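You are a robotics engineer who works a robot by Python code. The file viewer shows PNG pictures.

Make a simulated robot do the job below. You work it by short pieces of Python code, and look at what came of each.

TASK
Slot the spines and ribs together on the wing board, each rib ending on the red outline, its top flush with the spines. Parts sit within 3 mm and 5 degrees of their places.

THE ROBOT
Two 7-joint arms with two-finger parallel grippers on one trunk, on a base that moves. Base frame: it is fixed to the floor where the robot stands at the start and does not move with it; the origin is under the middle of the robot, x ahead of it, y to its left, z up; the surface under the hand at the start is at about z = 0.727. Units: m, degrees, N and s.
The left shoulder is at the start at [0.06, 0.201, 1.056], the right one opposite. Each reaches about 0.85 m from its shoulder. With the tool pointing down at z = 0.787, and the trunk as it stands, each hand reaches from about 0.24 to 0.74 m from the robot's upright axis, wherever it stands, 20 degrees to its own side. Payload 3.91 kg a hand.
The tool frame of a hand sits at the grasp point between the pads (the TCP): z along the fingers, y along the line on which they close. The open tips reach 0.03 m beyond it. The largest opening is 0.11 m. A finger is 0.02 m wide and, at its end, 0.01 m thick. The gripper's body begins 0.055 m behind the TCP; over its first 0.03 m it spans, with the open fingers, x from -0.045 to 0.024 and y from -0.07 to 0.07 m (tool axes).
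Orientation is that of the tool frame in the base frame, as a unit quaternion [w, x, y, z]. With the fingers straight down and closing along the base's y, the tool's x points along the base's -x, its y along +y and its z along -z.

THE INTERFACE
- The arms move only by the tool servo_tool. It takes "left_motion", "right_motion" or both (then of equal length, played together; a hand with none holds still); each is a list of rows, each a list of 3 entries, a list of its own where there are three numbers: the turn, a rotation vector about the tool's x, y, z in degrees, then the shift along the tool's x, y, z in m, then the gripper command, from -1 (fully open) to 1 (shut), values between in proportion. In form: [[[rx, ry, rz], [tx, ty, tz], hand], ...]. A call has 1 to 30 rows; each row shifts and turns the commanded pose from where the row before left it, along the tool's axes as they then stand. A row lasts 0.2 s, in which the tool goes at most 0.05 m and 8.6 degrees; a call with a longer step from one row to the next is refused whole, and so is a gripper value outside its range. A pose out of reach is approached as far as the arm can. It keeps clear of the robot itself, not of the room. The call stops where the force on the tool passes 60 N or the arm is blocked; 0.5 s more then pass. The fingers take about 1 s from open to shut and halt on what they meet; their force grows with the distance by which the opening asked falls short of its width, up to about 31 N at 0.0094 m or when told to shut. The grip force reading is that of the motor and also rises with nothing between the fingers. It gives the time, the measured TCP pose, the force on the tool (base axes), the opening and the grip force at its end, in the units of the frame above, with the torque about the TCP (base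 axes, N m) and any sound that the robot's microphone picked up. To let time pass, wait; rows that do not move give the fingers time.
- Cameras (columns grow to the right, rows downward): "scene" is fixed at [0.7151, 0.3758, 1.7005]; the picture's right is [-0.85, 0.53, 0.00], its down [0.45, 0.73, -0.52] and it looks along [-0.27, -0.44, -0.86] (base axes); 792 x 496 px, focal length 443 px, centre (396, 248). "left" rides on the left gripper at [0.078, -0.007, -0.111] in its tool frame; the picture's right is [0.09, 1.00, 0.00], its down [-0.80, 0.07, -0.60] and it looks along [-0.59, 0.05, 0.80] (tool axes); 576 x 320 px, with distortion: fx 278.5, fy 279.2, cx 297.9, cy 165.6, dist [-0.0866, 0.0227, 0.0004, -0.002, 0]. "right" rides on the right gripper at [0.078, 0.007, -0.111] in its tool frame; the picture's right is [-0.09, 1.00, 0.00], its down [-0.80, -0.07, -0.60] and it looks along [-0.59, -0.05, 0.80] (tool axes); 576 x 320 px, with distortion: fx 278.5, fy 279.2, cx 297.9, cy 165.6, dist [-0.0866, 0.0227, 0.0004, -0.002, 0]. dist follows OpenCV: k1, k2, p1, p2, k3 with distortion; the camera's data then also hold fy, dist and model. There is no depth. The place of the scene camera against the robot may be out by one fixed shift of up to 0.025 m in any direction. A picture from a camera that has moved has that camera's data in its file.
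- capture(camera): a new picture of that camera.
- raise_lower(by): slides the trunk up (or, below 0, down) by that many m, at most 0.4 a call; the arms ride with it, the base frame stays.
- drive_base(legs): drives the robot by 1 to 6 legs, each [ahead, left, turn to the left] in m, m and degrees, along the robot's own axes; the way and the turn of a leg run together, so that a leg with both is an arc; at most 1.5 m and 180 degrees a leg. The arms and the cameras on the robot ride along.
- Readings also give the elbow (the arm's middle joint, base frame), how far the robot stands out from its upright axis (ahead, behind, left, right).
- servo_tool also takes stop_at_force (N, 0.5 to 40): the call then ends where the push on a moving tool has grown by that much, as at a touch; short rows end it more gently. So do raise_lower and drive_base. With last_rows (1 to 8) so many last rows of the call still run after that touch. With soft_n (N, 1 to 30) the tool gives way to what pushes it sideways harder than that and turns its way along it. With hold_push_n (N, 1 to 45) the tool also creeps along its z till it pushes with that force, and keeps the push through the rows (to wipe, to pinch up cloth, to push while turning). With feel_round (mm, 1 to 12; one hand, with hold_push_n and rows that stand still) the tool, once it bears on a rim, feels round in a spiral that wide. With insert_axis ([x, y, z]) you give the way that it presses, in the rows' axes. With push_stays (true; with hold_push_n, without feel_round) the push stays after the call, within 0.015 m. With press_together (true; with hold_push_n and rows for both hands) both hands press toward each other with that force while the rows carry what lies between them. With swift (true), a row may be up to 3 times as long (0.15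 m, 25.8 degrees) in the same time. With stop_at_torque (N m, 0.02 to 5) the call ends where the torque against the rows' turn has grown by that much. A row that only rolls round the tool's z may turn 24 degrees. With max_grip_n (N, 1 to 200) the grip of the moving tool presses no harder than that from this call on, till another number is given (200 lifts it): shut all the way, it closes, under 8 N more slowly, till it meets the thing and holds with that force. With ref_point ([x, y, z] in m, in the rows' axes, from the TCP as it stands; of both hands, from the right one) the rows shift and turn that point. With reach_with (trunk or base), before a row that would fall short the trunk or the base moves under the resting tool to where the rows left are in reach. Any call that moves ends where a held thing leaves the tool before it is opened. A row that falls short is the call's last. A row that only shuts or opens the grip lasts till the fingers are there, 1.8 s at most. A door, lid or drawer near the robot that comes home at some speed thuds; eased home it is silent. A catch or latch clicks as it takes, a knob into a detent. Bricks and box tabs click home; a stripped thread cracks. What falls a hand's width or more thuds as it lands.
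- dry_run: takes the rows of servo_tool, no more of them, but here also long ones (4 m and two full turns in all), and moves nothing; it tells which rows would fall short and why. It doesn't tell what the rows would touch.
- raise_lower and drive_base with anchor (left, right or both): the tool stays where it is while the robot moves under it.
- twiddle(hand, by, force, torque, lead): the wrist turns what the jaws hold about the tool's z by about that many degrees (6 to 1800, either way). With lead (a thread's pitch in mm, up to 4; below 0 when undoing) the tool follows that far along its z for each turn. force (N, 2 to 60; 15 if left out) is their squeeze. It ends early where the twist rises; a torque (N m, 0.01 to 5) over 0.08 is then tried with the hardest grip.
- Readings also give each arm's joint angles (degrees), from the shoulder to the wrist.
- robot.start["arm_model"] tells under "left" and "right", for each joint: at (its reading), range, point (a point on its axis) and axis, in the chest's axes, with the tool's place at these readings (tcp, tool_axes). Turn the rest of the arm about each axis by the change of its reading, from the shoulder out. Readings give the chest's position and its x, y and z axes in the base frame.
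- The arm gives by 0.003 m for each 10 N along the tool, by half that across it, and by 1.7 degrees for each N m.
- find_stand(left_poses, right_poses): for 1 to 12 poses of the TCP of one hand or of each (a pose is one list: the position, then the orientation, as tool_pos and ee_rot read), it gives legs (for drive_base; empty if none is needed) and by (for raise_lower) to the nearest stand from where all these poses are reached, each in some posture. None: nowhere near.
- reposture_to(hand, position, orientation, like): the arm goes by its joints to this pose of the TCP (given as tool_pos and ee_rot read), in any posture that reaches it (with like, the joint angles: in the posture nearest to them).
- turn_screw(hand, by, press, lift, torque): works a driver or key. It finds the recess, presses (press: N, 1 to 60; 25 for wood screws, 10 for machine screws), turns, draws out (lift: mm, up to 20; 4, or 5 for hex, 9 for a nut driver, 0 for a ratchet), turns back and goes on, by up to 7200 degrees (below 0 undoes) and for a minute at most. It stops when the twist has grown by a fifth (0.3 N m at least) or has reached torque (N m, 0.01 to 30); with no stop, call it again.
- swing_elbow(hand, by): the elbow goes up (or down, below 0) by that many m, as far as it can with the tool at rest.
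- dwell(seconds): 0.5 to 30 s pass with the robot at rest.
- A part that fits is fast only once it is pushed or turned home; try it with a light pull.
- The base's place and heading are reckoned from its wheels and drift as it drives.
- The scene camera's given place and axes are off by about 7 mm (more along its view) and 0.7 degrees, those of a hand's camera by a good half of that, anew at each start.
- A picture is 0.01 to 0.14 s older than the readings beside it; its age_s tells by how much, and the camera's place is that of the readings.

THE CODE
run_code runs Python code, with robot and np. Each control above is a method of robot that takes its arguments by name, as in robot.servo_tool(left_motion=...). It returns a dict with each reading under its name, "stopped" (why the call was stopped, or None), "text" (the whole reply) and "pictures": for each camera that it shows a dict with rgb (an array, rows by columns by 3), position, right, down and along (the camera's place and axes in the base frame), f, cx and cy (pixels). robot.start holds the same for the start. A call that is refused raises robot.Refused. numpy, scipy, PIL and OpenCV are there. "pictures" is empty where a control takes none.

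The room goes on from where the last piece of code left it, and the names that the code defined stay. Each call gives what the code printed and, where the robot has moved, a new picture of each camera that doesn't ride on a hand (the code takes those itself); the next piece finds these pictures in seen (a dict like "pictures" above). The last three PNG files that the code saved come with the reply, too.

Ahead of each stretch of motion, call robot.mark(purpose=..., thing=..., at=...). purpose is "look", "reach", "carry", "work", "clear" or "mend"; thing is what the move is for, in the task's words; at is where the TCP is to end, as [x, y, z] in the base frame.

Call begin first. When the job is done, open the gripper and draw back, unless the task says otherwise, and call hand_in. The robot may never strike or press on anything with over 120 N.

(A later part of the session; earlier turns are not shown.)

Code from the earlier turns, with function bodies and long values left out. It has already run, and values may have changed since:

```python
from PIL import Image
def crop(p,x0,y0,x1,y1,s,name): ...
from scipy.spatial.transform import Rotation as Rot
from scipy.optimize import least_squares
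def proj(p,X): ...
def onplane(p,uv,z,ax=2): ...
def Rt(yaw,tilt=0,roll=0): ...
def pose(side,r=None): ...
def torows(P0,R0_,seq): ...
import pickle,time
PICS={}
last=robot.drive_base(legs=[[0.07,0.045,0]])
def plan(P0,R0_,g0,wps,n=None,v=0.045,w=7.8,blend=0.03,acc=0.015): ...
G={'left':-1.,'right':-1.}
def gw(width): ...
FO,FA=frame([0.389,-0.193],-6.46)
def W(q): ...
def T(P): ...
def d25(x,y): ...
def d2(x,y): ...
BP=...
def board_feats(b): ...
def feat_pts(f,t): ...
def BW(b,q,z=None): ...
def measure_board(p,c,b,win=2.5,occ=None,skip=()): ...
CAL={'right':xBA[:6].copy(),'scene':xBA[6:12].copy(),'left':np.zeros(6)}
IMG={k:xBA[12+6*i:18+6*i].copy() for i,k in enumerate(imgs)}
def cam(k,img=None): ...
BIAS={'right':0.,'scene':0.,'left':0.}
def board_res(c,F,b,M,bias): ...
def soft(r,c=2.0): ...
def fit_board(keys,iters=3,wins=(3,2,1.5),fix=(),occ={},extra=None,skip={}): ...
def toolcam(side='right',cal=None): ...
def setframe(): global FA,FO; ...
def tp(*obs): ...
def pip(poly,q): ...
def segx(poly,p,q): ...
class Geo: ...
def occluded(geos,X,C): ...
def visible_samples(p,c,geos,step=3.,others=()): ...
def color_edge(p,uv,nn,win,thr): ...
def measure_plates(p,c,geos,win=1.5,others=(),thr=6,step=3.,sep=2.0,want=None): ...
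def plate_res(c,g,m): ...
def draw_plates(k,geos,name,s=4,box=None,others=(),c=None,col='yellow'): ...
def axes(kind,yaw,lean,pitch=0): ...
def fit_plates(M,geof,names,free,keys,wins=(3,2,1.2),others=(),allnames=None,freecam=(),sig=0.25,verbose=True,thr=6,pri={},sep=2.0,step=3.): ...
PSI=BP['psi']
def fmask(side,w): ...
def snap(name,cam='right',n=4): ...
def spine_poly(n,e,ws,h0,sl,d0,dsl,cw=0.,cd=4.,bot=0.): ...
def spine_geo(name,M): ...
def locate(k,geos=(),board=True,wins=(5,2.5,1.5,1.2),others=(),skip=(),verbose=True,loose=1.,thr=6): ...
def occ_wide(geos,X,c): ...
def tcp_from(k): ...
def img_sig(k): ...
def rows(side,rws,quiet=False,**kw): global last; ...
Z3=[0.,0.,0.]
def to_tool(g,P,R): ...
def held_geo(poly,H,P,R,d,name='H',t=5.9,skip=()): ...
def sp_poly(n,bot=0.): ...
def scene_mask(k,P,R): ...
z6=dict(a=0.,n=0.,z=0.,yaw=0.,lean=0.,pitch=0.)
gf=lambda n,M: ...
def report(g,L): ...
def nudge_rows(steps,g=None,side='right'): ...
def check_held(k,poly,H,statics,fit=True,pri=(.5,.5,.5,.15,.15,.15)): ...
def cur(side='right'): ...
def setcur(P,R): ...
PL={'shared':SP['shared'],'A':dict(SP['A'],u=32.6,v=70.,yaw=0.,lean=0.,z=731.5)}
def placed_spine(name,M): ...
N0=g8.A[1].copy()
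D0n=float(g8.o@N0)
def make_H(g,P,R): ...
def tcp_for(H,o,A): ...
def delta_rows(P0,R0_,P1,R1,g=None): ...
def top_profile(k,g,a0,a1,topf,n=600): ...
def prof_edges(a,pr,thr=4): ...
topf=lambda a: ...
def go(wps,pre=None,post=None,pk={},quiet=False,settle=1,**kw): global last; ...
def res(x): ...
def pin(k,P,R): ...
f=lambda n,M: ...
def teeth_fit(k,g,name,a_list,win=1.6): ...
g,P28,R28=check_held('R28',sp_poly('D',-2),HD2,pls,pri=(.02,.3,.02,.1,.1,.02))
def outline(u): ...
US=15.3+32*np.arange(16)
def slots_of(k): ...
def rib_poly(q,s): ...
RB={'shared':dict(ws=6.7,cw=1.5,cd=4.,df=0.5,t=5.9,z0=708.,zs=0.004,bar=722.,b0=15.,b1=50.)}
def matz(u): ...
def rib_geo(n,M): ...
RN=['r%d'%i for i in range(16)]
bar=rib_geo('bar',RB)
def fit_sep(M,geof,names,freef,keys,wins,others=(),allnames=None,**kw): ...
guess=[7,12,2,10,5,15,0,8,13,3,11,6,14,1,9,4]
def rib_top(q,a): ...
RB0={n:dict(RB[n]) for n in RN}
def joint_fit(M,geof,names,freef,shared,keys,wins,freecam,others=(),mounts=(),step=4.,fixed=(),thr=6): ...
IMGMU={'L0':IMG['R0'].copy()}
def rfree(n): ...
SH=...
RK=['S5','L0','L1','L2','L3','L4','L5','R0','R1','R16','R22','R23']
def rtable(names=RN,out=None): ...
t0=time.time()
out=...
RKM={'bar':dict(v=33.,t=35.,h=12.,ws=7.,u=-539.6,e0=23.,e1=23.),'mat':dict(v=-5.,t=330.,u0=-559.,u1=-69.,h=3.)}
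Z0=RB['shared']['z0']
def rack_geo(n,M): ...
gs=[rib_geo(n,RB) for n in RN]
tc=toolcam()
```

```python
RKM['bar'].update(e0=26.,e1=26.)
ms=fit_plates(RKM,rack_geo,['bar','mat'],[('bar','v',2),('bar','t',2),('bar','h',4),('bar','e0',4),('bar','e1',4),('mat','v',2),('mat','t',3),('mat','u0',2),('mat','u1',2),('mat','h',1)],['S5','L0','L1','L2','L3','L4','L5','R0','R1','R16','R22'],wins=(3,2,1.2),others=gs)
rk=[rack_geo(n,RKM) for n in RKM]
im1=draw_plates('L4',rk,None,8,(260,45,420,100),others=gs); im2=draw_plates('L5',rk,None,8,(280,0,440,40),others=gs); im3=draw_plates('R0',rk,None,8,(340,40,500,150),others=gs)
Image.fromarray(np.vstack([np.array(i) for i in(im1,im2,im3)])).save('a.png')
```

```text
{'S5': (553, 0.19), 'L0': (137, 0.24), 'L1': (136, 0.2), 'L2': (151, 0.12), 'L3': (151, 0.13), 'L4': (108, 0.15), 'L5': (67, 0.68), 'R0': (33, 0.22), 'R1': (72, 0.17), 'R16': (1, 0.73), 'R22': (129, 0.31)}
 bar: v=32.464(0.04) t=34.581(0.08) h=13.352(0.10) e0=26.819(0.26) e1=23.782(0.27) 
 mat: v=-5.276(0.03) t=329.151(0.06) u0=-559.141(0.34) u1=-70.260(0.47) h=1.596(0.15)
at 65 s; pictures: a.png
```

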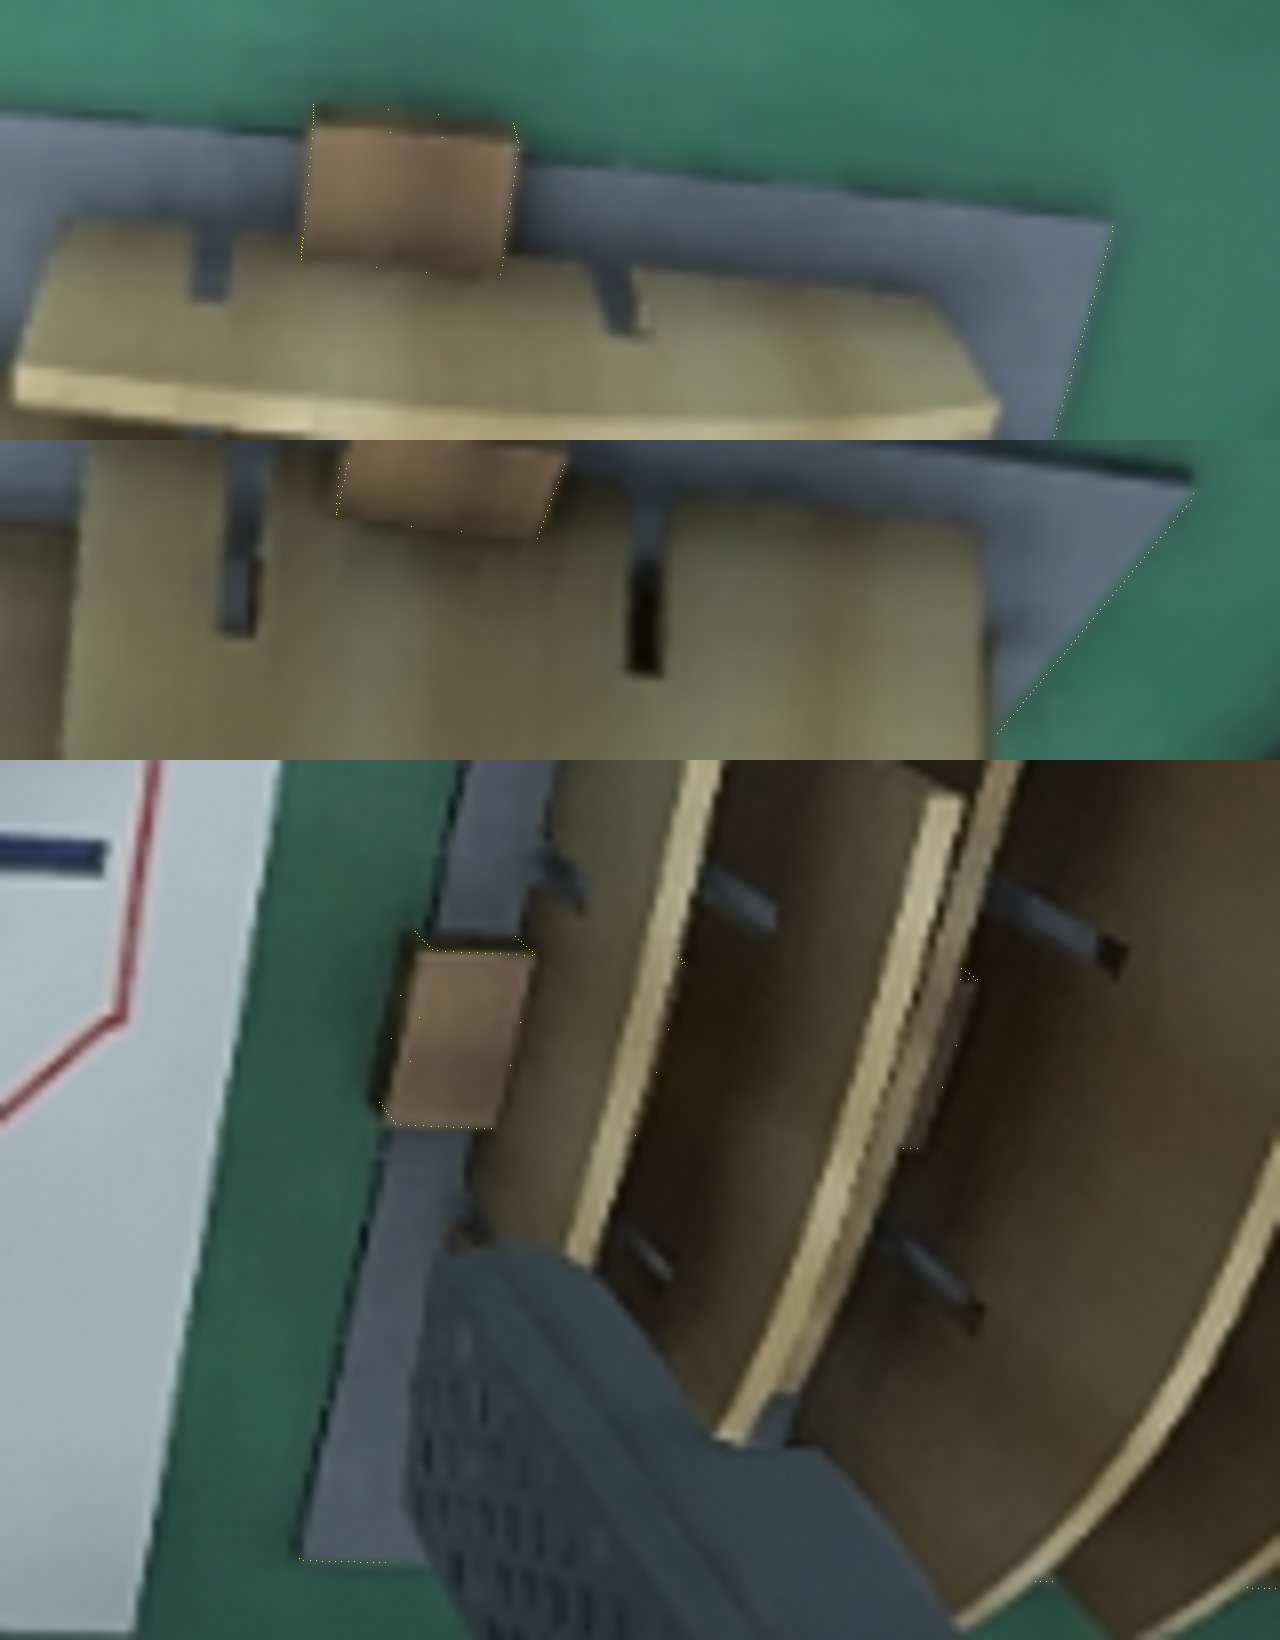

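```python
BYK={RB[n]['k']:n for n in RN}; INRACK=set(RN); DONE={}
for n in RN: RB[n].update(lean=0.,yaw=-0.03)
def rack_geos(excl=()): return [rib_geo(n,RB) for n in RN if n in INRACK and n not in excl]+[rack_geo(n,RKM) for n in RKM]
def board_rib(k,du=0.,dv=0.,dz=0.):
    n=BYK[k]; return Geo(rib_poly(RB[n],RB['shared']),6.,W([(US[k]+du)/1000,dv/1000,(BP['z']+dz)/1000]),axes('v',0,0),n)
def board_geos(): return [placed_spine(n,PL) for n in 'ABCD']+[board_rib(k) for k in DONE]
def grasp_spec(k):
    q=RB[BYK[k]]; a=np.linspace(q['vn'],q['vf'],200); h=rib_top(q,a); com=(a*h).sum()/h.sum()
    gv=float(np.clip(com,24,44)); tilt=15. if k<=4 else 0.
    top=float(rib_top(q,gv)); z=max(top-5,14+4+28+(2 if tilt else 0))
    return gv,z,tilt
def grasp_pose(k):
    q=RB[BYK[k]]; gv,z,tilt=grasp_spec(k); g=rib_geo(BYK[k],RB)
    R0_=Rt(PSI,tilt); n=g.A[1]*np.sign(g.A[1]@R0_[:,1]); rv=np.cross(R0_@N0,n); R=Rot.from_rotvec(rv).as_matrix()@R0_
    return g.w([gv,0,z])-R@N0*D0n,R
for k in range(16): print(k,BYK[k],np.round(grasp_spec(k),1))
def fuse_prior(k):
    """the move's own reading is a second sample of the pose"""
    IMG[k]=np.zeros(6); P1,R1=tcp_from(k); P,R=pose('right',PICS[k]['rd'])
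    IMGMU[k]=np.r_[Rot.from_matrix(R@R1.T).as_rotvec(degrees=True)*0.4,(P-P1)*500]; IMG[k]=IMGMU[k].copy()
def locate(k,geos=(),board=True,wins=(5,2.5,1.5,1.2),others=(),skip=(),verbose=True,thr=6,step=2.5):
    p=PICS[k]; allg=list(geos)+list(others); F=board_feats(BP); fuse_prior(k); mu=IMGMU[k]; sg=np.array([.09,.09,.09,.7,.7,.7])
    for win in wins:
        c=cam(k)
        Mb=measure_board(p,c,BP,win,(lambda c,X:occ_wide(allg,X,c)) if allg else None,skip) if board else []
        mp=measure_plates(p,c,list(geos),win,others,thr=thr,step=step) if len(geos) else {}
        gd={g.name:g for g in geos}; Xs={n:gd[n].pts(m['idx']) for n,m in mp.items()}
        def res(x,raw=False):
            c=cam(k,x); e1=board_res(c,F,BP,Mb,BIAS[p['cam']]) if Mb else np.zeros(0)
            e2=np.concatenate([((proj(c,Xs[n])-m['uv'])*m['nn']).sum(1) for n,m in mp.items()]) if mp else np.zeros(0)
            if raw: return e1,e2
            sc=max(1,win/2)
            return np.r_[soft(e1/0.15/sc)*0.5,soft(e2/0.3/sc)*0.5,(x-mu)/sg]
        sol=least_squares(res,IMG[k]); IMG[k]=sol.x
    e1,e2=res(sol.x,True); sd=np.sqrt(np.diag(np.linalg.inv(sol.jac.T@sol.jac)))
    md=lambda e:(len(e),round(float(np.median(np.abs(e))*1.48),2) if len(e) else 0)
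    if verbose: print(k,'corr',(sol.x-mu).round(2),'sd',sd.round(2),'board',md(e1),'plates',md(e2))
    return Mb,mp
def near(geos,P,d=0.2):
    return [g for g in geos if g.name[0]!='r' or abs(T(g.o)[0]-T(P)[0])<d]
def look_rack(name):
    snap(name); gs=near(rack_geos(),pose('right')[0]); locate(name,gs,board=False); P,R=tcp_from(name); setcur(P,R); return P,R,gs
def errs(P,R,Pt,Rt_): return ((P-Pt)@FA.T*1000).round(2),(Rot.from_matrix(R@Rt_.T).as_rotvec(degrees=True)@FA.T).round(2)
k=15; Pg,Rg=grasp_pose(k); setcur(P28,R28); o=gw(0.03)
robot.mark(purpose='reach',thing='rib for station 16 (tallest)',at=Pg.tolist())
go([(P28+[0,0,0.12],R28,o),(Pg+[0,0,0.11],Rg,o),(Pg,Rg,o)],pre=o,pk=dict(blend=[0.05,0.05]))
P,R,gs=look_rack('g15'); print(errs(P,R,Pg,Rg)); snap('S15','scene',8)
draw_plates('g15',gs,'a.png',3,(0,0,576,230));
```

```text
0 r6 [24. 48. 15.]
1 r13 [24. 48. 15.]
2 r2 [24. 48. 15.]
3 r9 [24.  49.7 15. ]
4 r15 [24.  54.6 15. ]
5 r4 [26.6 59.6  0. ]
6 r11 [40.2 64.7  0. ]
7 r0 [44.  69.3  0. ]
8 r7 [44.  74.7  0. ]
9 r14 [44.  79.5  0. ]
10 r3 [40.5 84.7  0. ]
11 r10 [24.  89.6  0. ]
12 r1 [24.  94.6  0. ]
13 r8 [24.  99.7  0. ]
14 r12 [ 24.  104.6   0. ]
15 r5 [ 24.  109.7   0. ]
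t 72.2 stopped None right [0.4665, 0.1998, 0.8266] [-0.003, 0.058, 0.998, 0.007] F [1.2, 0.7, -0.2] T [0.0, 0.02, 0.01] w 0.0302 gf 0.1 chest [0.0734, 0.0466, 1.0557] base [0.0769, 0.0466, 0.0]
  rows 29 err mm [-1.2  3.9  4.2] deg [-0.39  0.56 -0.39] [-32.5, 68.7, 17.1, 83.7, -40.8, 50.3, 80.2]
g15 corr [-0.09 -0.05  0.03 -0.1   0.72  0.81] sd [0.02 0.04 0.02 0.07 0.03 0.02] board (0, 0) plates (1117, 0.3)
(array([-1.19,  4.12,  5.22]), array([-0.32,  0.46, -0.43]))
at 72 s; pictures: scene, a.png
```

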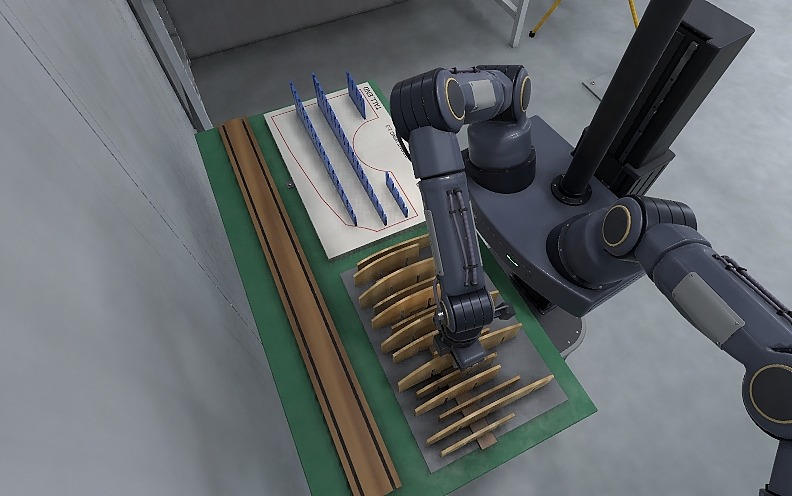

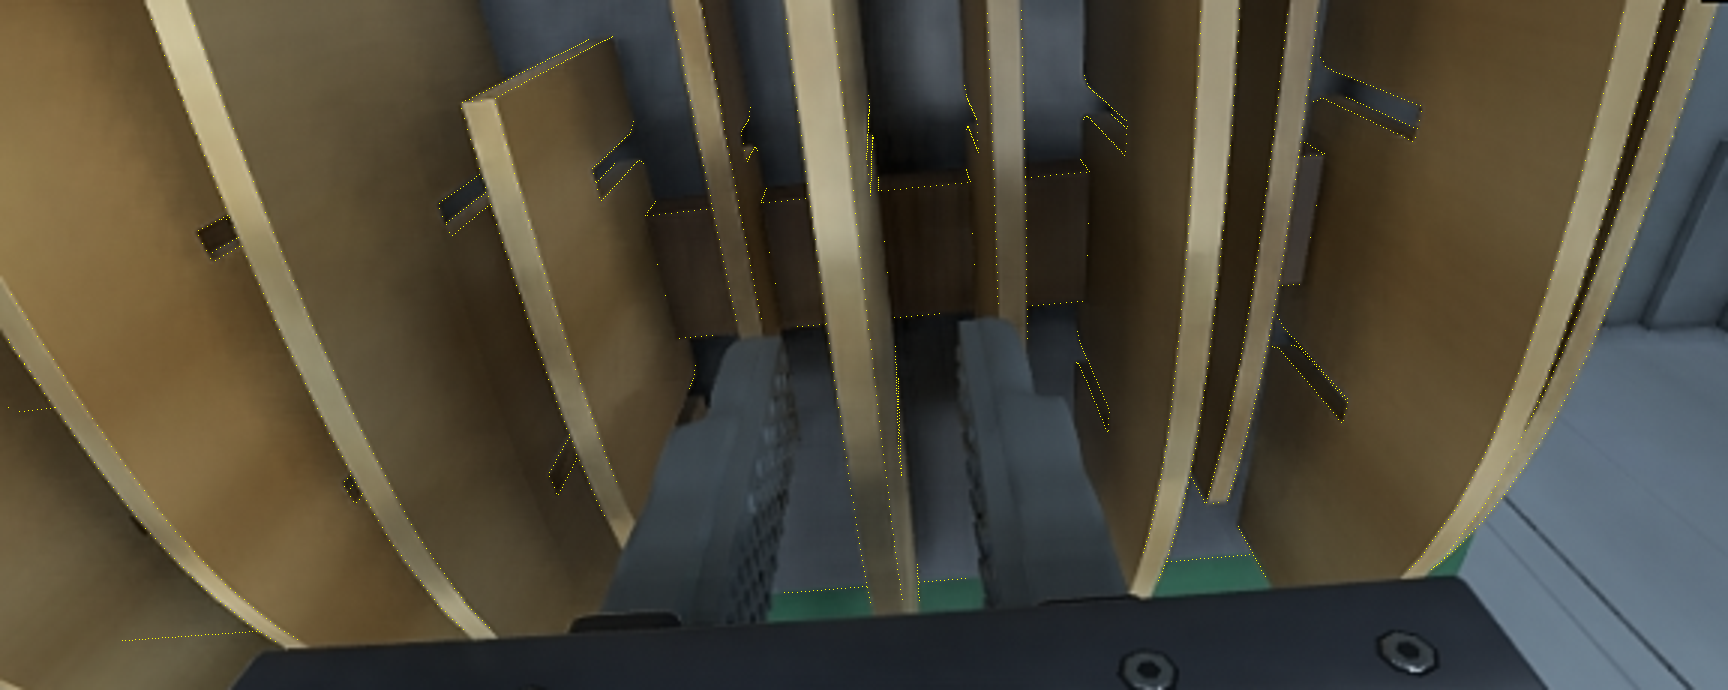

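```python
ST={}
def grip(k):
    Pg,Rg=grasp_pose(k); P,R=cur()
    rows('right',delta_rows(P,R,Pg,Rg,g=min(G['right']+0.08,gw(0.018)))+[[Z3,Z3,1.]])
    P,R,gs=look_rack('c%d'%k); print(' gripped',errs(P,R,Pg,Rg))
    w=last['right_gripper_width']; assert 0.004<w<0.0075,w
    ST['H']=make_H(rib_geo(BYK[k],RB),P,R); ST['k']=k; ST['poly']=rib_poly(RB[BYK[k]],RB['shared'])
def held(P,R): return held_geo(ST['poly'],ST['H'],P,R,z6,t=6.)
def target(k,dz,du=0.,dv=0.):
    g=board_rib(k,du,dv,dz); return tcp_for(ST['H'],g.o,g.A)
def carry(k,ff=(0,0,0),gap=9.):
    n=BYK[k]; q=RB[n]; P,R=cur(); INRACK.discard(n); Hk=q['h']
    tops=[(RB[m]['u'],Z0+RB[m]['h']) for m in INRACK if RB[m]['u']>q['u']]+[(q['u'],Z0+14)]
    Ph,Rh=target(k,Hk+gap); Ph=Ph+np.array(ff)/1000@FA
    z1=max(max(t for _,t in tops)+18,Z0+55); z2=max(BP['z']+Hk+gap+24,z1); t0=T(P); t1=T(Ph)
    up=lambda zb:t0[2]+(zb-Z0)/1000
    wps=[(W([t0[0],t0[1],up(z1)]),R,1),(W([t1[0],t1[1],up(z2)]),Rh,1),(Ph,Rh,1)]
    if z2-z1>20: wps.insert(1,(W([t0[0]+min(0.15,(t1[0]-t0[0])/2.5),t0[1],up(z2)]),Rh,1))
    pk=dict(v=0.047,acc=0.012,blend=[0.03,0.06,0.021] if len(wps)==4 else [0.03,0.021])
    seq=plan(P,R,1,wps,**pk); pts=np.array([T(held(p,r).o)*1000 for p,r,_ in [(P,R,1)]+seq]); s=np.linspace(0,len(pts)-1,len(pts)*20)
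    pts=np.stack([np.interp(s,np.arange(len(pts)),pts[:,j]) for j in range(3)],1)
    obst=tops[:-1]+[(u,BP['z']+39.3+(u-15)*5/32) for u in np.arange(0,US[k]+1,8)]+[(US[j],BP['z']+RB[BYK[j]]['h']) for j in DONE]
    cl=min([pts[np.abs(pts[:,0]-u)<14,2].min()-t for u,t in obst if (np.abs(pts[:,0]-u)<14).any()]); print(' least clearance',round(cl,1)); assert cl>4
    robot.mark(purpose='carry',thing='rib for station %d'%(k+1),at=target(k,0)[0].tolist())
    go(wps,pk=pk); return Ph,Rh
def look_board(name,draw=None):
    snap(name); P,R=pose('right'); gs=near(board_geos(),P); locate(name,gs,others=[held(P,R)])
    P,R=tcp_from(name); setcur(P,R); g=held(P,R); k=ST['k']
    e=[(T(g.w([a,0,0]))*1000-[US[k],a,BP['z']]).round(2).tolist() for a in slots_of(k)]
    print(' slots',slots_of(k),e,'lean',np.degrees(g.A[2]@FA[0]).round(2))
    if draw: draw_plates(name,gs+[g],draw,3,(0,0,576,230))
    return P,R,g
grip(15); carry(15); look_board('h15','a.png'); snap('Sh15','scene',8); crop(PICS['Sh15'],250,20,420,170,7,'b.png')
```

```text
t 73.1 stopped None right [0.4618, 0.1973, 0.8211] [0.001, 0.054, 0.999, 0.003] F [0.4, -0.1, 0.6] T [0.01, 0.01, -0.07] w 0.0054 gf 30.9 chest [0.0734, 0.0466, 1.0557] base [0.0769, 0.0466, 0.0]
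c15 corr [-0.09 -0.02 -0.02  0.21  0.83  0.38] sd [0.02 0.04 0.02 0.06 0.04 0.02] board (0, 0) plates (1047, 0.28)
 gripped (array([ 0.74,  0.87, -0.78]), array([0.12, 0.15, 0.06]))
 least clearance 9.5
t 79.4 stopped None right [0.367, -0.6801, 0.9612] [-0.001, 0.054, 0.999, 0.002] F [0.2, -0.4, -1.5] T [-0.02, -0.02, 0.03] w 0.0054 gf 30.9 chest [0.0737, 0.0464, 1.0557] base [0.0769, 0.0466, 0.0]
  rows 27 err mm [-0.7  0.3 -1. ] deg [-0.25 -0.    0.04] [61.1, 36.3, -3.7, 51.4, -6.6, 74.5, -56.7]
h15 corr [0.01 0.05 0.03 1.8  0.14 0.85] sd [0.03 0.03 0.02 0.07 0.1  0.13] board (136, 0.12) plates (876, 0.16)
 slots [-105, 0, 70] [[-0.56, 1.83, 124.54], [-0.69, 1.83, 124.12], [-0.78, 1.82, 123.84]] lean -0.01
at 79 s; pictures: scene, a.png, b.png
```

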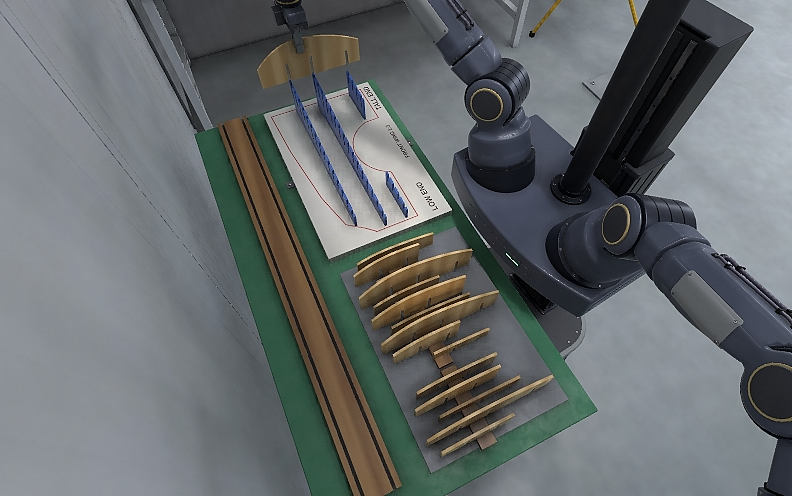

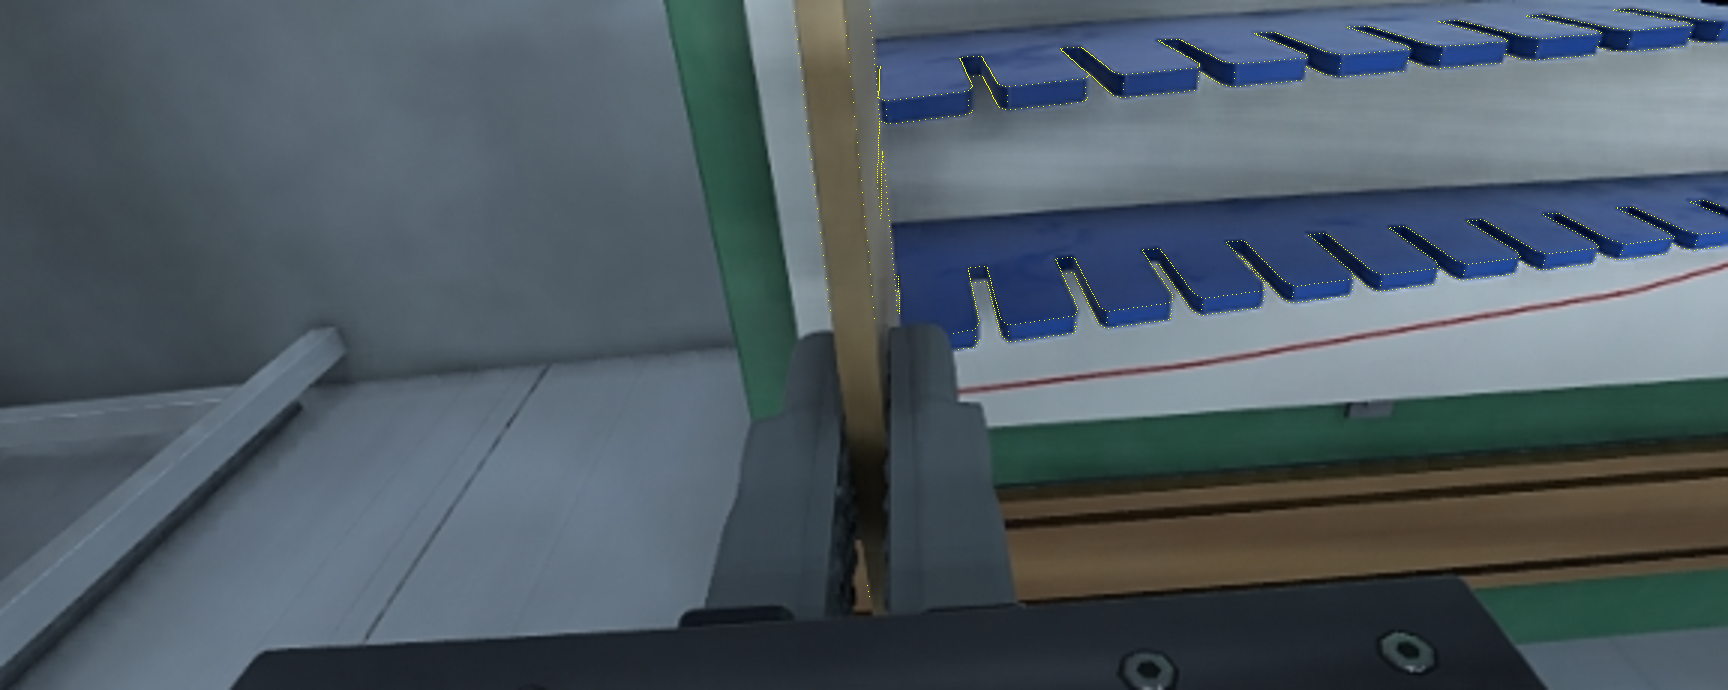

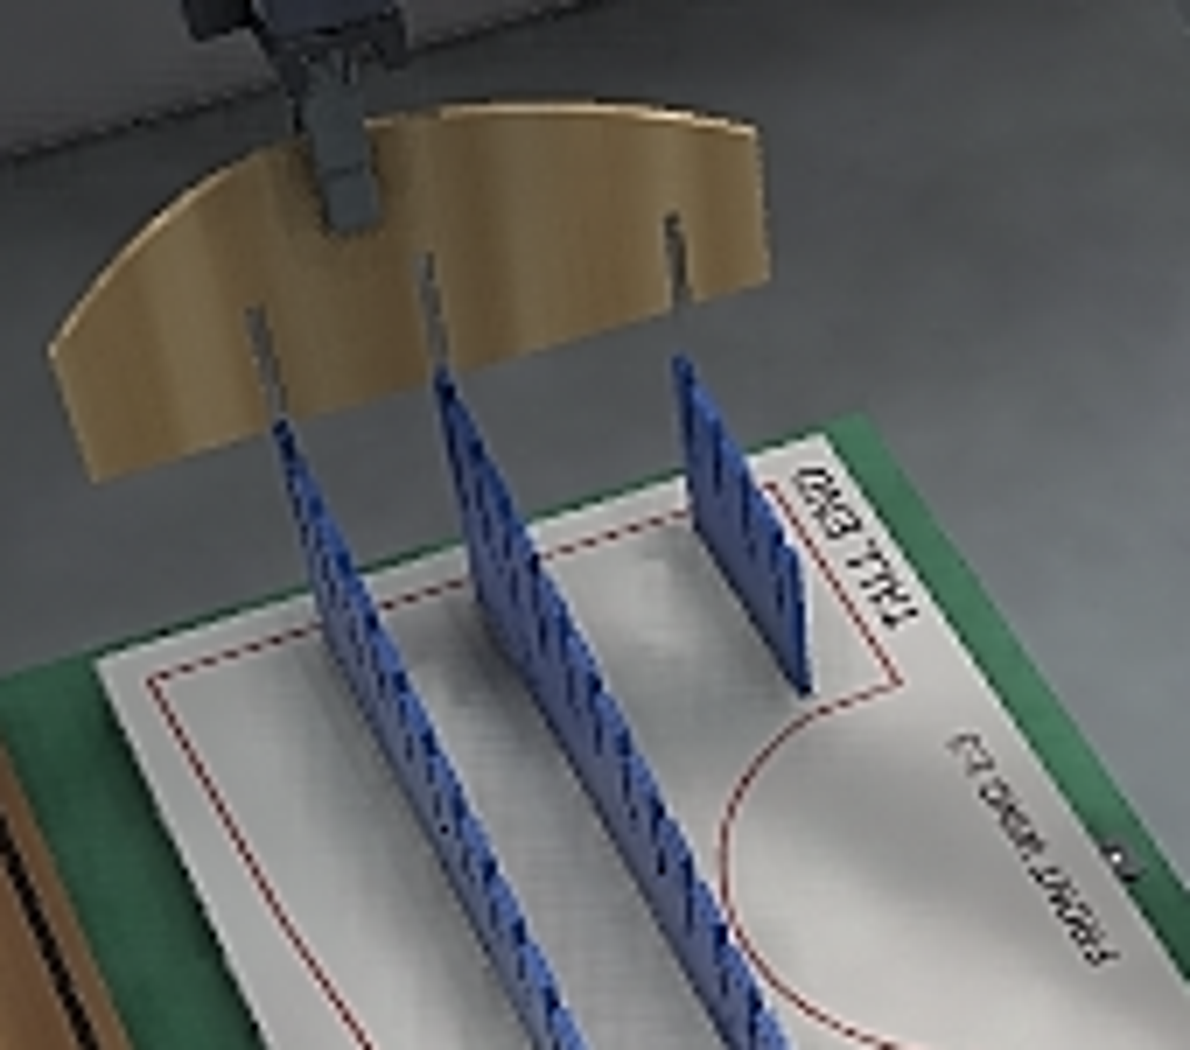

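```python
P,R=cur(); g=held(P,R)
PICS['Sh15']['mask']=scene_mask('Sh15',P,R)
for n in 'ABCD': PL[n]['pitch']=0.
PL0={n:dict(PL[n]) for n in 'ABCD'}
fr=[(n,b,s) for n in 'ABD' for b,s in (('u',.4),('v',.2),('lean',1.),('z',.7),('pitch',.05))]
fit_plates(PL,placed_spine,list('ABD'),fr,['h15','R25','R18','Sh15','S15'],wins=(1.5,1.2),others=[g],step=2.5,allnames=list('ABCD'))
M={'H':dict(z6)}; f=lambda n,M:held_geo(ST['poly'],ST['H'],P,R,M['H'],t=6.)
sps=[placed_spine(n,PL) for n in 'ABCD']
fit_plates(M,f,['H'],[('H',b,s) for b,s in zip(z6,(2,.3,2,.2,.2,.5))],['h15','Sh15'],wins=(2,1.2),step=2,others=sps,pri={('H',b):0 for b in z6})
draw_plates('Sh15',[f('H',M)]+sps,'b.png',9,(250,25,380,125));
```

```text
{'h15': (883, 0.15), 'R25': (296, 0.28), 'R18': (283, 0.27), 'Sh15': (375, 0.15), 'S15': (373, 0.14)}
 A: u=32.536(0.03) v=70.105(0.07) lean=0.003(0.07) z=731.319(0.05) pitch=0.017(0.02) 
 B: u=0.452(0.03) v=-0.276(0.05) lean=-0.164(0.04) z=732.251(0.10) pitch=0.094(0.01) 
 D: u=385.071(0.24) v=-105.211(0.15) lean=-0.811(0.15) z=733.814(0.66) pitch=0.006(0.05) 
{'h15': (65, 0.18), 'Sh15': (285, 0.15)}
 H: a=-0.723(0.17) n=0.173(0.07) z=0.174(0.14) yaw=0.079(0.08) lean=0.145(0.04) pitch=-0.202(0.10)
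at 79 s; pictures: b.png
```

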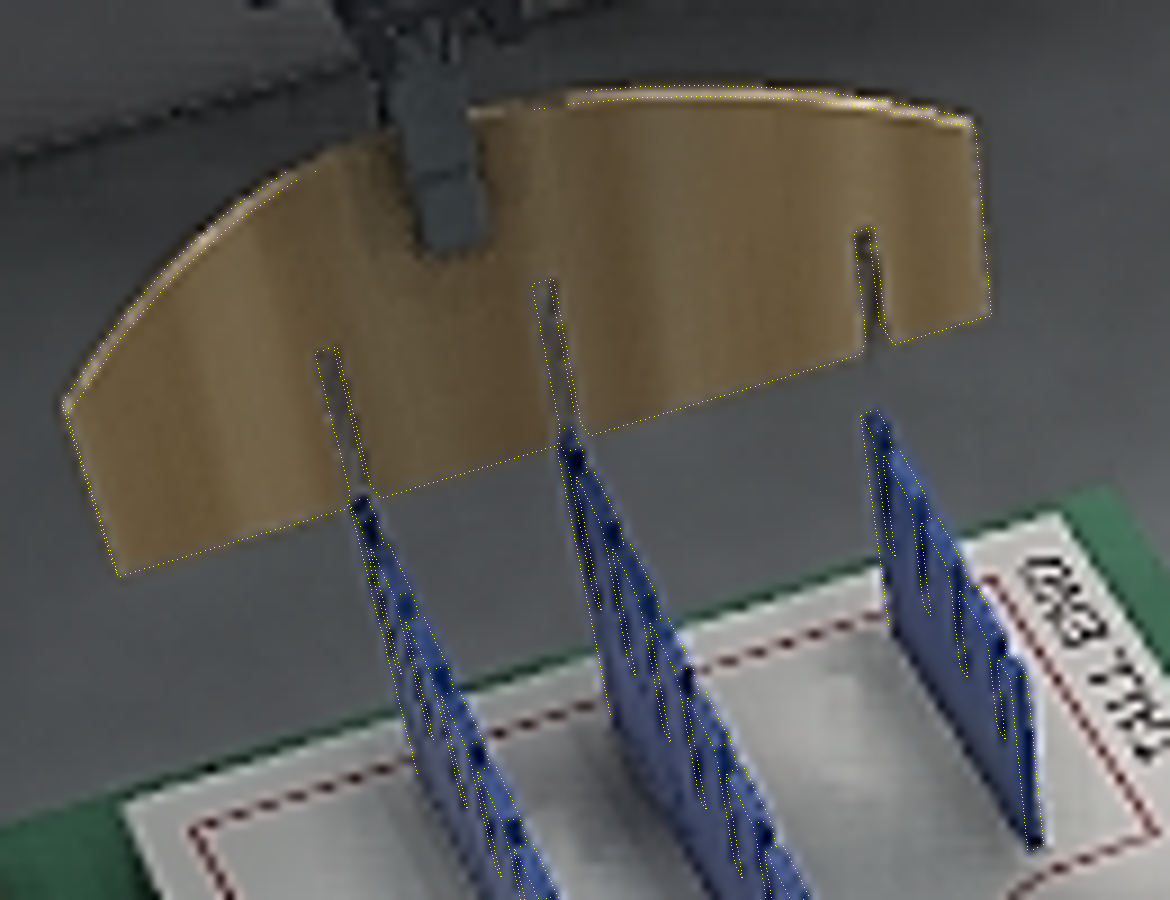

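```python
for n in 'ABD': PL[n].update(lean=0.,v=PL0[n]['v'])
def descend(k,dz_end,du=0.,dv=0.,first=3.,force=12,slow=6.,v=5.):
    P,R=cur(); Pe,Re=target(k,dz_end,du,dv); D=(P[2]-Pe[2])*1000; seq=[]; d=min(first,D); seq.append(d)
    n=int(np.ceil(max(D-slow-d,0)/v))
    if n>24: n=24
    if n: seq+=list(np.linspace(d,D-slow,n+1)[1:])
    if seq[-1]<D-1e-6: seq+=list(np.linspace(seq[-1],D,int(np.ceil((D-seq[-1])/2))+1)[1:])
    poses=[(np.array([Pe[0],Pe[1],P[2]-s/1000]),Re,1.) for s in seq]
    return rows('right',torows(P,R,poses),stop_at_force=force)
descend(15,62.,du=0.0,dv=0.3,slow=2); look_board('m15');
```

```text
t 82.6 stopped None right [0.3651, -0.6825, 0.8997] [-0.001, 0.054, 0.999, 0.002] F [0.0, 0.7, -0.4] T [0.02, -0.04, -0.02] w 0.0054 gf 30.5 chest [0.0737, 0.0464, 1.0557] base [0.0769, 0.0466, 0.0]
m15 corr [-0.    0.02  0.    1.45  0.01  0.57] sd [0.03 0.02 0.02 0.05 0.06 0.1 ] board (109, 0.16) plates (814, 0.19)
 slots [-105, 0, 70] [[2.19, -0.26, 62.22], [2.04, -0.26, 61.89], [1.94, -0.26, 61.67]] lean -0.02
at 83 s; pictures: scene
```

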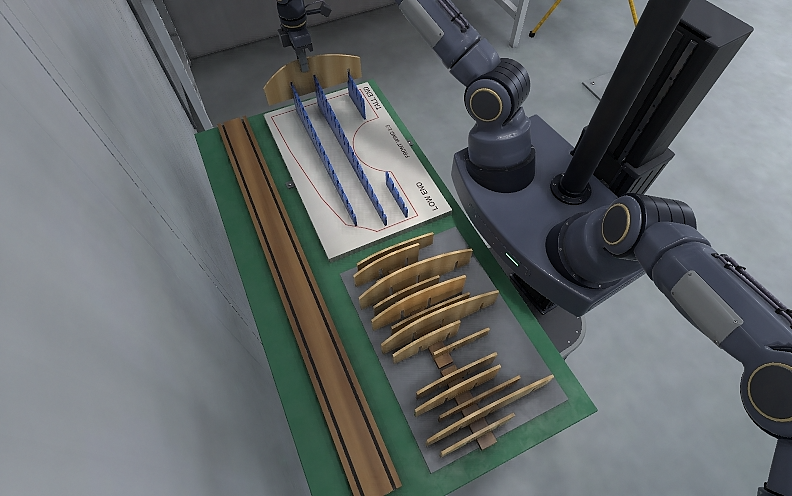

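```python
descend(15,-5.,du=0.0,dv=0.2,first=1.5,slow=8); look_board('e15','a.png');
```

```text
t 86.3 stopped None right [0.3648, -0.6812, 0.838] [0.001, 0.054, 0.999, -0.002] F [0.4, -1.1, 9.4] T [0.1, 0.31, -0.04] w 0.0054 gf 31.4 chest [0.073, 0.0451, 1.057] base [0.0769, 0.0466, 0.0]
e15 corr [ 0.06 -0.13  0.07  1.88  0.78 -0.63] sd [0.03 0.03 0.02 0.04 0.04 0.07] board (37, 0.16) plates (576, 0.36)
 slots [-105, 0, 70] [[0.3, 0.54, -0.57], [0.08, 0.54, -0.42], [-0.06, 0.54, -0.32]] lean -0.24
at 86 s; pictures: scene, a.png
```

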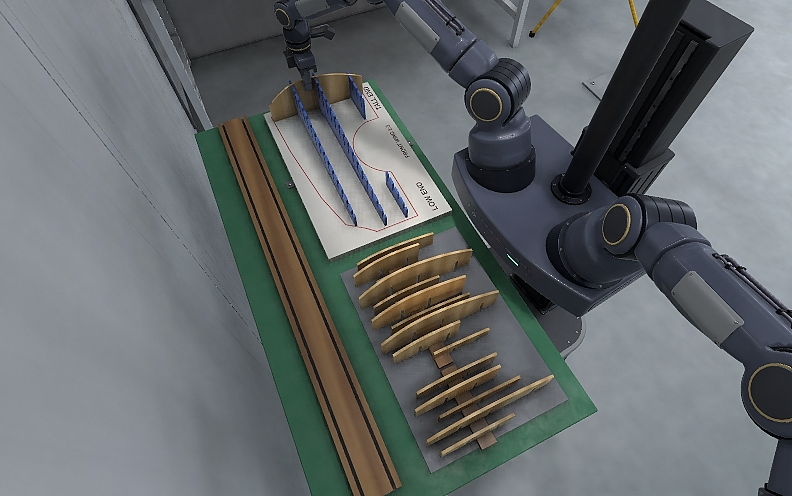

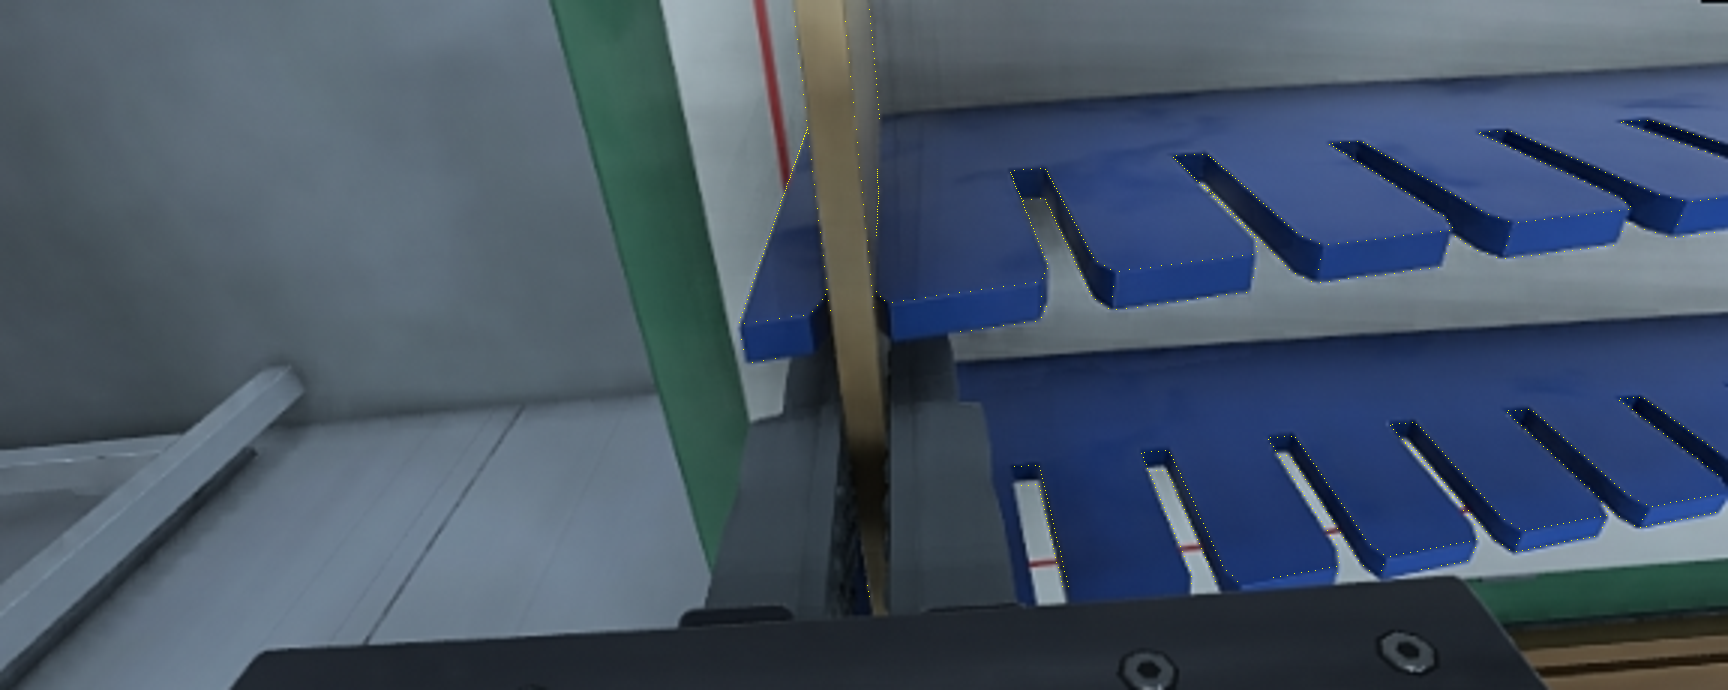

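```python
FF={'rack':np.zeros(3),'board':np.zeros(3)}
def to_rib(k,zoff=0.):
    P,R=cur(); P=P-[0,0,zoff/1000]; setcur(P,R); kp=ST['k']; DONE[kp]=True
    Pg,Rg=grasp_pose(k); q=RB[BYK[k]]; tips=Pg[2]*1000-29
    nb=[Z0+RB[m]['h'] for m in INRACK if m!=BYK[k] and abs(RB[m]['u']-q['u'])<40]
    w=0.022 if nb and max(nb)>tips-8 else 0.03; o=gw(w); o0=gw(0.016)
    z1=(BP['z']+RB[BYK[kp]]['h']+20+29)/1000; z2=(Z0+q['h']+22+29)/1000
    Pa=Pg+FF['rack']/1000@FA; t0=T(P); t1=T(Pa)
    wps=[(W([t0[0],t0[1],z1]),R,o0),(W([t1[0],t1[1],z2+0.008]),Rg,o),(Pa,Rg,o)]; pk=dict(v=0.047,acc=0.014,blend=[0.025,0.028])
    robot.mark(purpose='reach',thing='rib for station %d'%(k+1),at=Pg.tolist())
    go(wps,pre=o0,pk=pk)
    P,R,gs=look_rack('g%d'%k); e=errs(P,R,Pg,Rg); print(' arrived',e,'opening',w); FF['rack']=FF['rack']-0.6*e[0]; return gs
gs=to_rib(14,4.5); snap('S14','scene',8)
draw_plates('g14',gs,'a.png',2.5,(0,0,576,230)); draw_plates('S14',board_geos(),'b.png',8,(255,55,395,135));
```

```text
t 93.6 stopped None right [0.4419, -0.0089, 0.8178] [0.002, 0.054, 0.999, 0.001] F [0.4, -0.2, -0.3] T [0.01, -0.03, -0.01] w 0.0216 gf 0.1 chest [0.0733, 0.0466, 1.0563] base [0.0769, 0.0466, 0.0]
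  rows 22 err mm [-1.1  2.2  0.6] deg [ 0.22 -0.1   0.07] [-27.0, 49.0, -5.7, 116.8, -33.7, 25.9, 61.1]
g14 corr [-0.06 -0.03 -0.02 -0.    0.13  0.59] sd [0.02 0.03 0.02 0.06 0.03 0.03] board (0, 0) plates (967, 0.25)
 arrived (array([-1.62,  2.4 ,  2.24]), array([ 0.2 , -0.06,  0.04])) opening 0.022
at 94 s; pictures: scene, a.png, b.png
```

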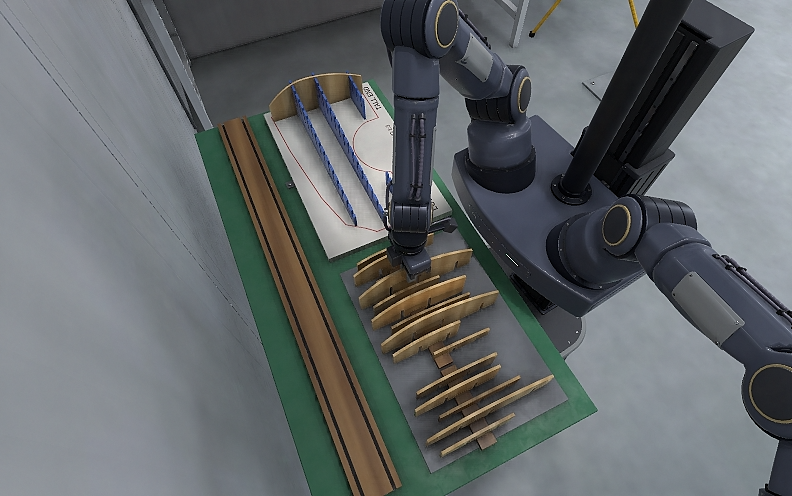

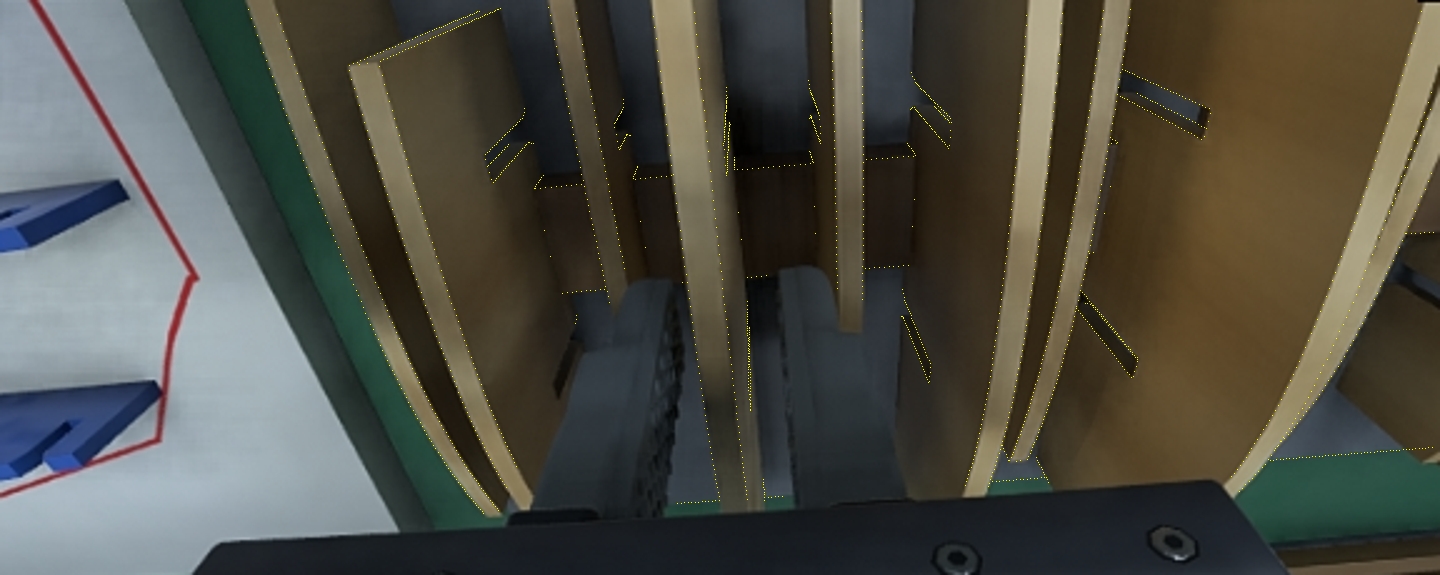

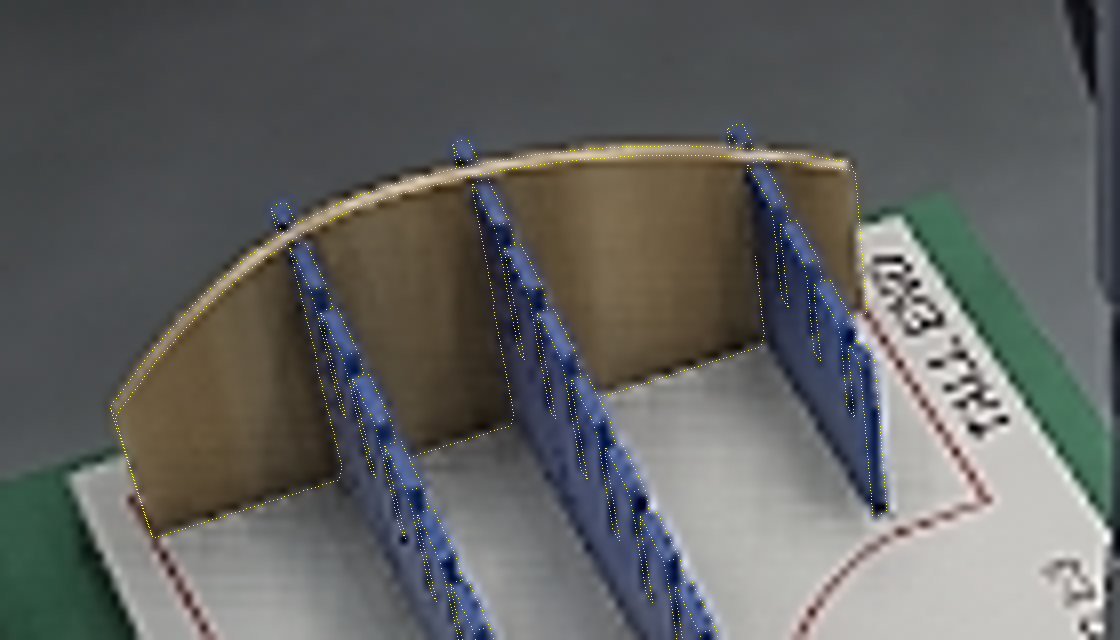

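```python
LOG={}
def slot_err(g,k): return np.array([T(g.w([a,0,0]))*1000-[US[k],a,BP['z']] for a in slots_of(k)])
def place(k,draw=None):
    Hk=RB[BYK[k]]['h']
    carry(k,ff=FF['board']); P,R,g=look_board('h%d'%k); e0=slot_err(g,k)
    assert np.abs(e0[:,:2]).max()<8 and e0[:,2].min()>Hk+1, 'hover off'
    r=descend(k,Hk/2+5,du=FF.get('du',0.),slow=2); P,R,g=look_board('m%d'%k); e1=slot_err(g,k)
    assert r['stopped'] is None and np.abs(e1[:,:2]).max()<4, 'half depth'
    r=descend(k,-4.,first=1.5,slow=8); P,R,g=look_board('e%d'%k,draw); e2=slot_err(g,k)
    LOG[k]=(e0.mean(0),e1.mean(0),e2.mean(0))
    assert np.abs(e2[:,2]).max()<1.5, 'not home'
    return 3.5 if r['stopped'] is None else 0.
grip(14); zo=place(14,'a.png')
```

```text
t 94.4 stopped None right [0.4394, -0.0111, 0.8166] [-0.001, 0.058, 0.998, 0.006] F [-0.1, -0.4, 0.1] T [0.02, -0.03, 0.02] w 0.0057 gf 30.5 chest [0.0733, 0.0466, 1.0563] base [0.0769, 0.0466, 0.0]
c14 corr [ 0.01 -0.07  0.04  0.74  0.53  0.72] sd [0.03 0.04 0.02 0.06 0.04 0.03] board (0, 0) plates (920, 0.26)
 gripped (array([1.01, 0.28, 0.37]), array([ 0.01,  0.46, -0.28]))
 least clearance 9.3
t 99.6 stopped None right [0.3711, -0.6489, 0.9542] [-0.001, 0.052, 0.999, 0.0] F [-0.6, 0.3, -2.2] T [0.0, -0.03, 0.01] w 0.0056 gf 30.9 chest [0.0735, 0.0454, 1.0564] base [0.0769, 0.0466, 0.0]
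  rows 22 err mm [-0.2  1.6  1.2] deg [-0.12 -0.23  0.27] [48.5, 33.1, -22.8, 62.0, 4.4, 68.6, -60.7]
h14 corr [ 0.07 -0.13 -0.    0.78  0.12  0.12] sd [0.03 0.03 0.01 0.07 0.09 0.1 ] board (134, 0.09) plates (1052, 0.17)
 slots [-105, 0, 70] [[0.77, 1.94, 120.97], [0.32, 1.94, 120.94], [0.02, 1.94, 120.92]] lean -0.09
t 102.8 stopped None right [0.3677, -0.647, 0.8913] [-0.002, 0.058, 0.998, 0.001] F [0.3, -0.8, -1.4] T [-0.05, -0.02, 0.01] w 0.0056 gf 30.9 chest [0.0735, 0.0452, 1.0563] base [0.0769, 0.0466, 0.0]
m14 corr [ 0.03 -0.09  0.08  1.2   0.13  0.44] sd [0.03 0.02 0.02 0.04 0.06 0.08] board (104, 0.17) plates (879, 0.3)
 slots [-105, 0, 70] [[-1.27, -0.64, 58.38], [-0.79, -0.64, 58.03], [-0.47, -0.64, 57.8]] lean -0.1
t 106.3 stopped None right [0.3692, -0.6498, 0.8333] [-0.001, 0.053, 0.999, 0.002] F [2.2, 0.2, 4.3] T [0.06, 0.33, -0.03] w 0.0057 gf 30.7 chest [0.0736, 0.0457, 1.0564] base [0.0769, 0.0466, 0.0]
e14 corr [0.09 0.29 0.07 1.38 0.13 0.67] sd [0.04 0.03 0.02 0.04 0.03 0.08] board (15, 0.11) plates (687, 0.27)
 slots [-105, 0, 70] [[0.46, -0.37, 0.88], [0.05, -0.38, 0.04], [-0.22, -0.38, -0.51]] lean 0.09
at 106 s; pictures: scene, a.png
```

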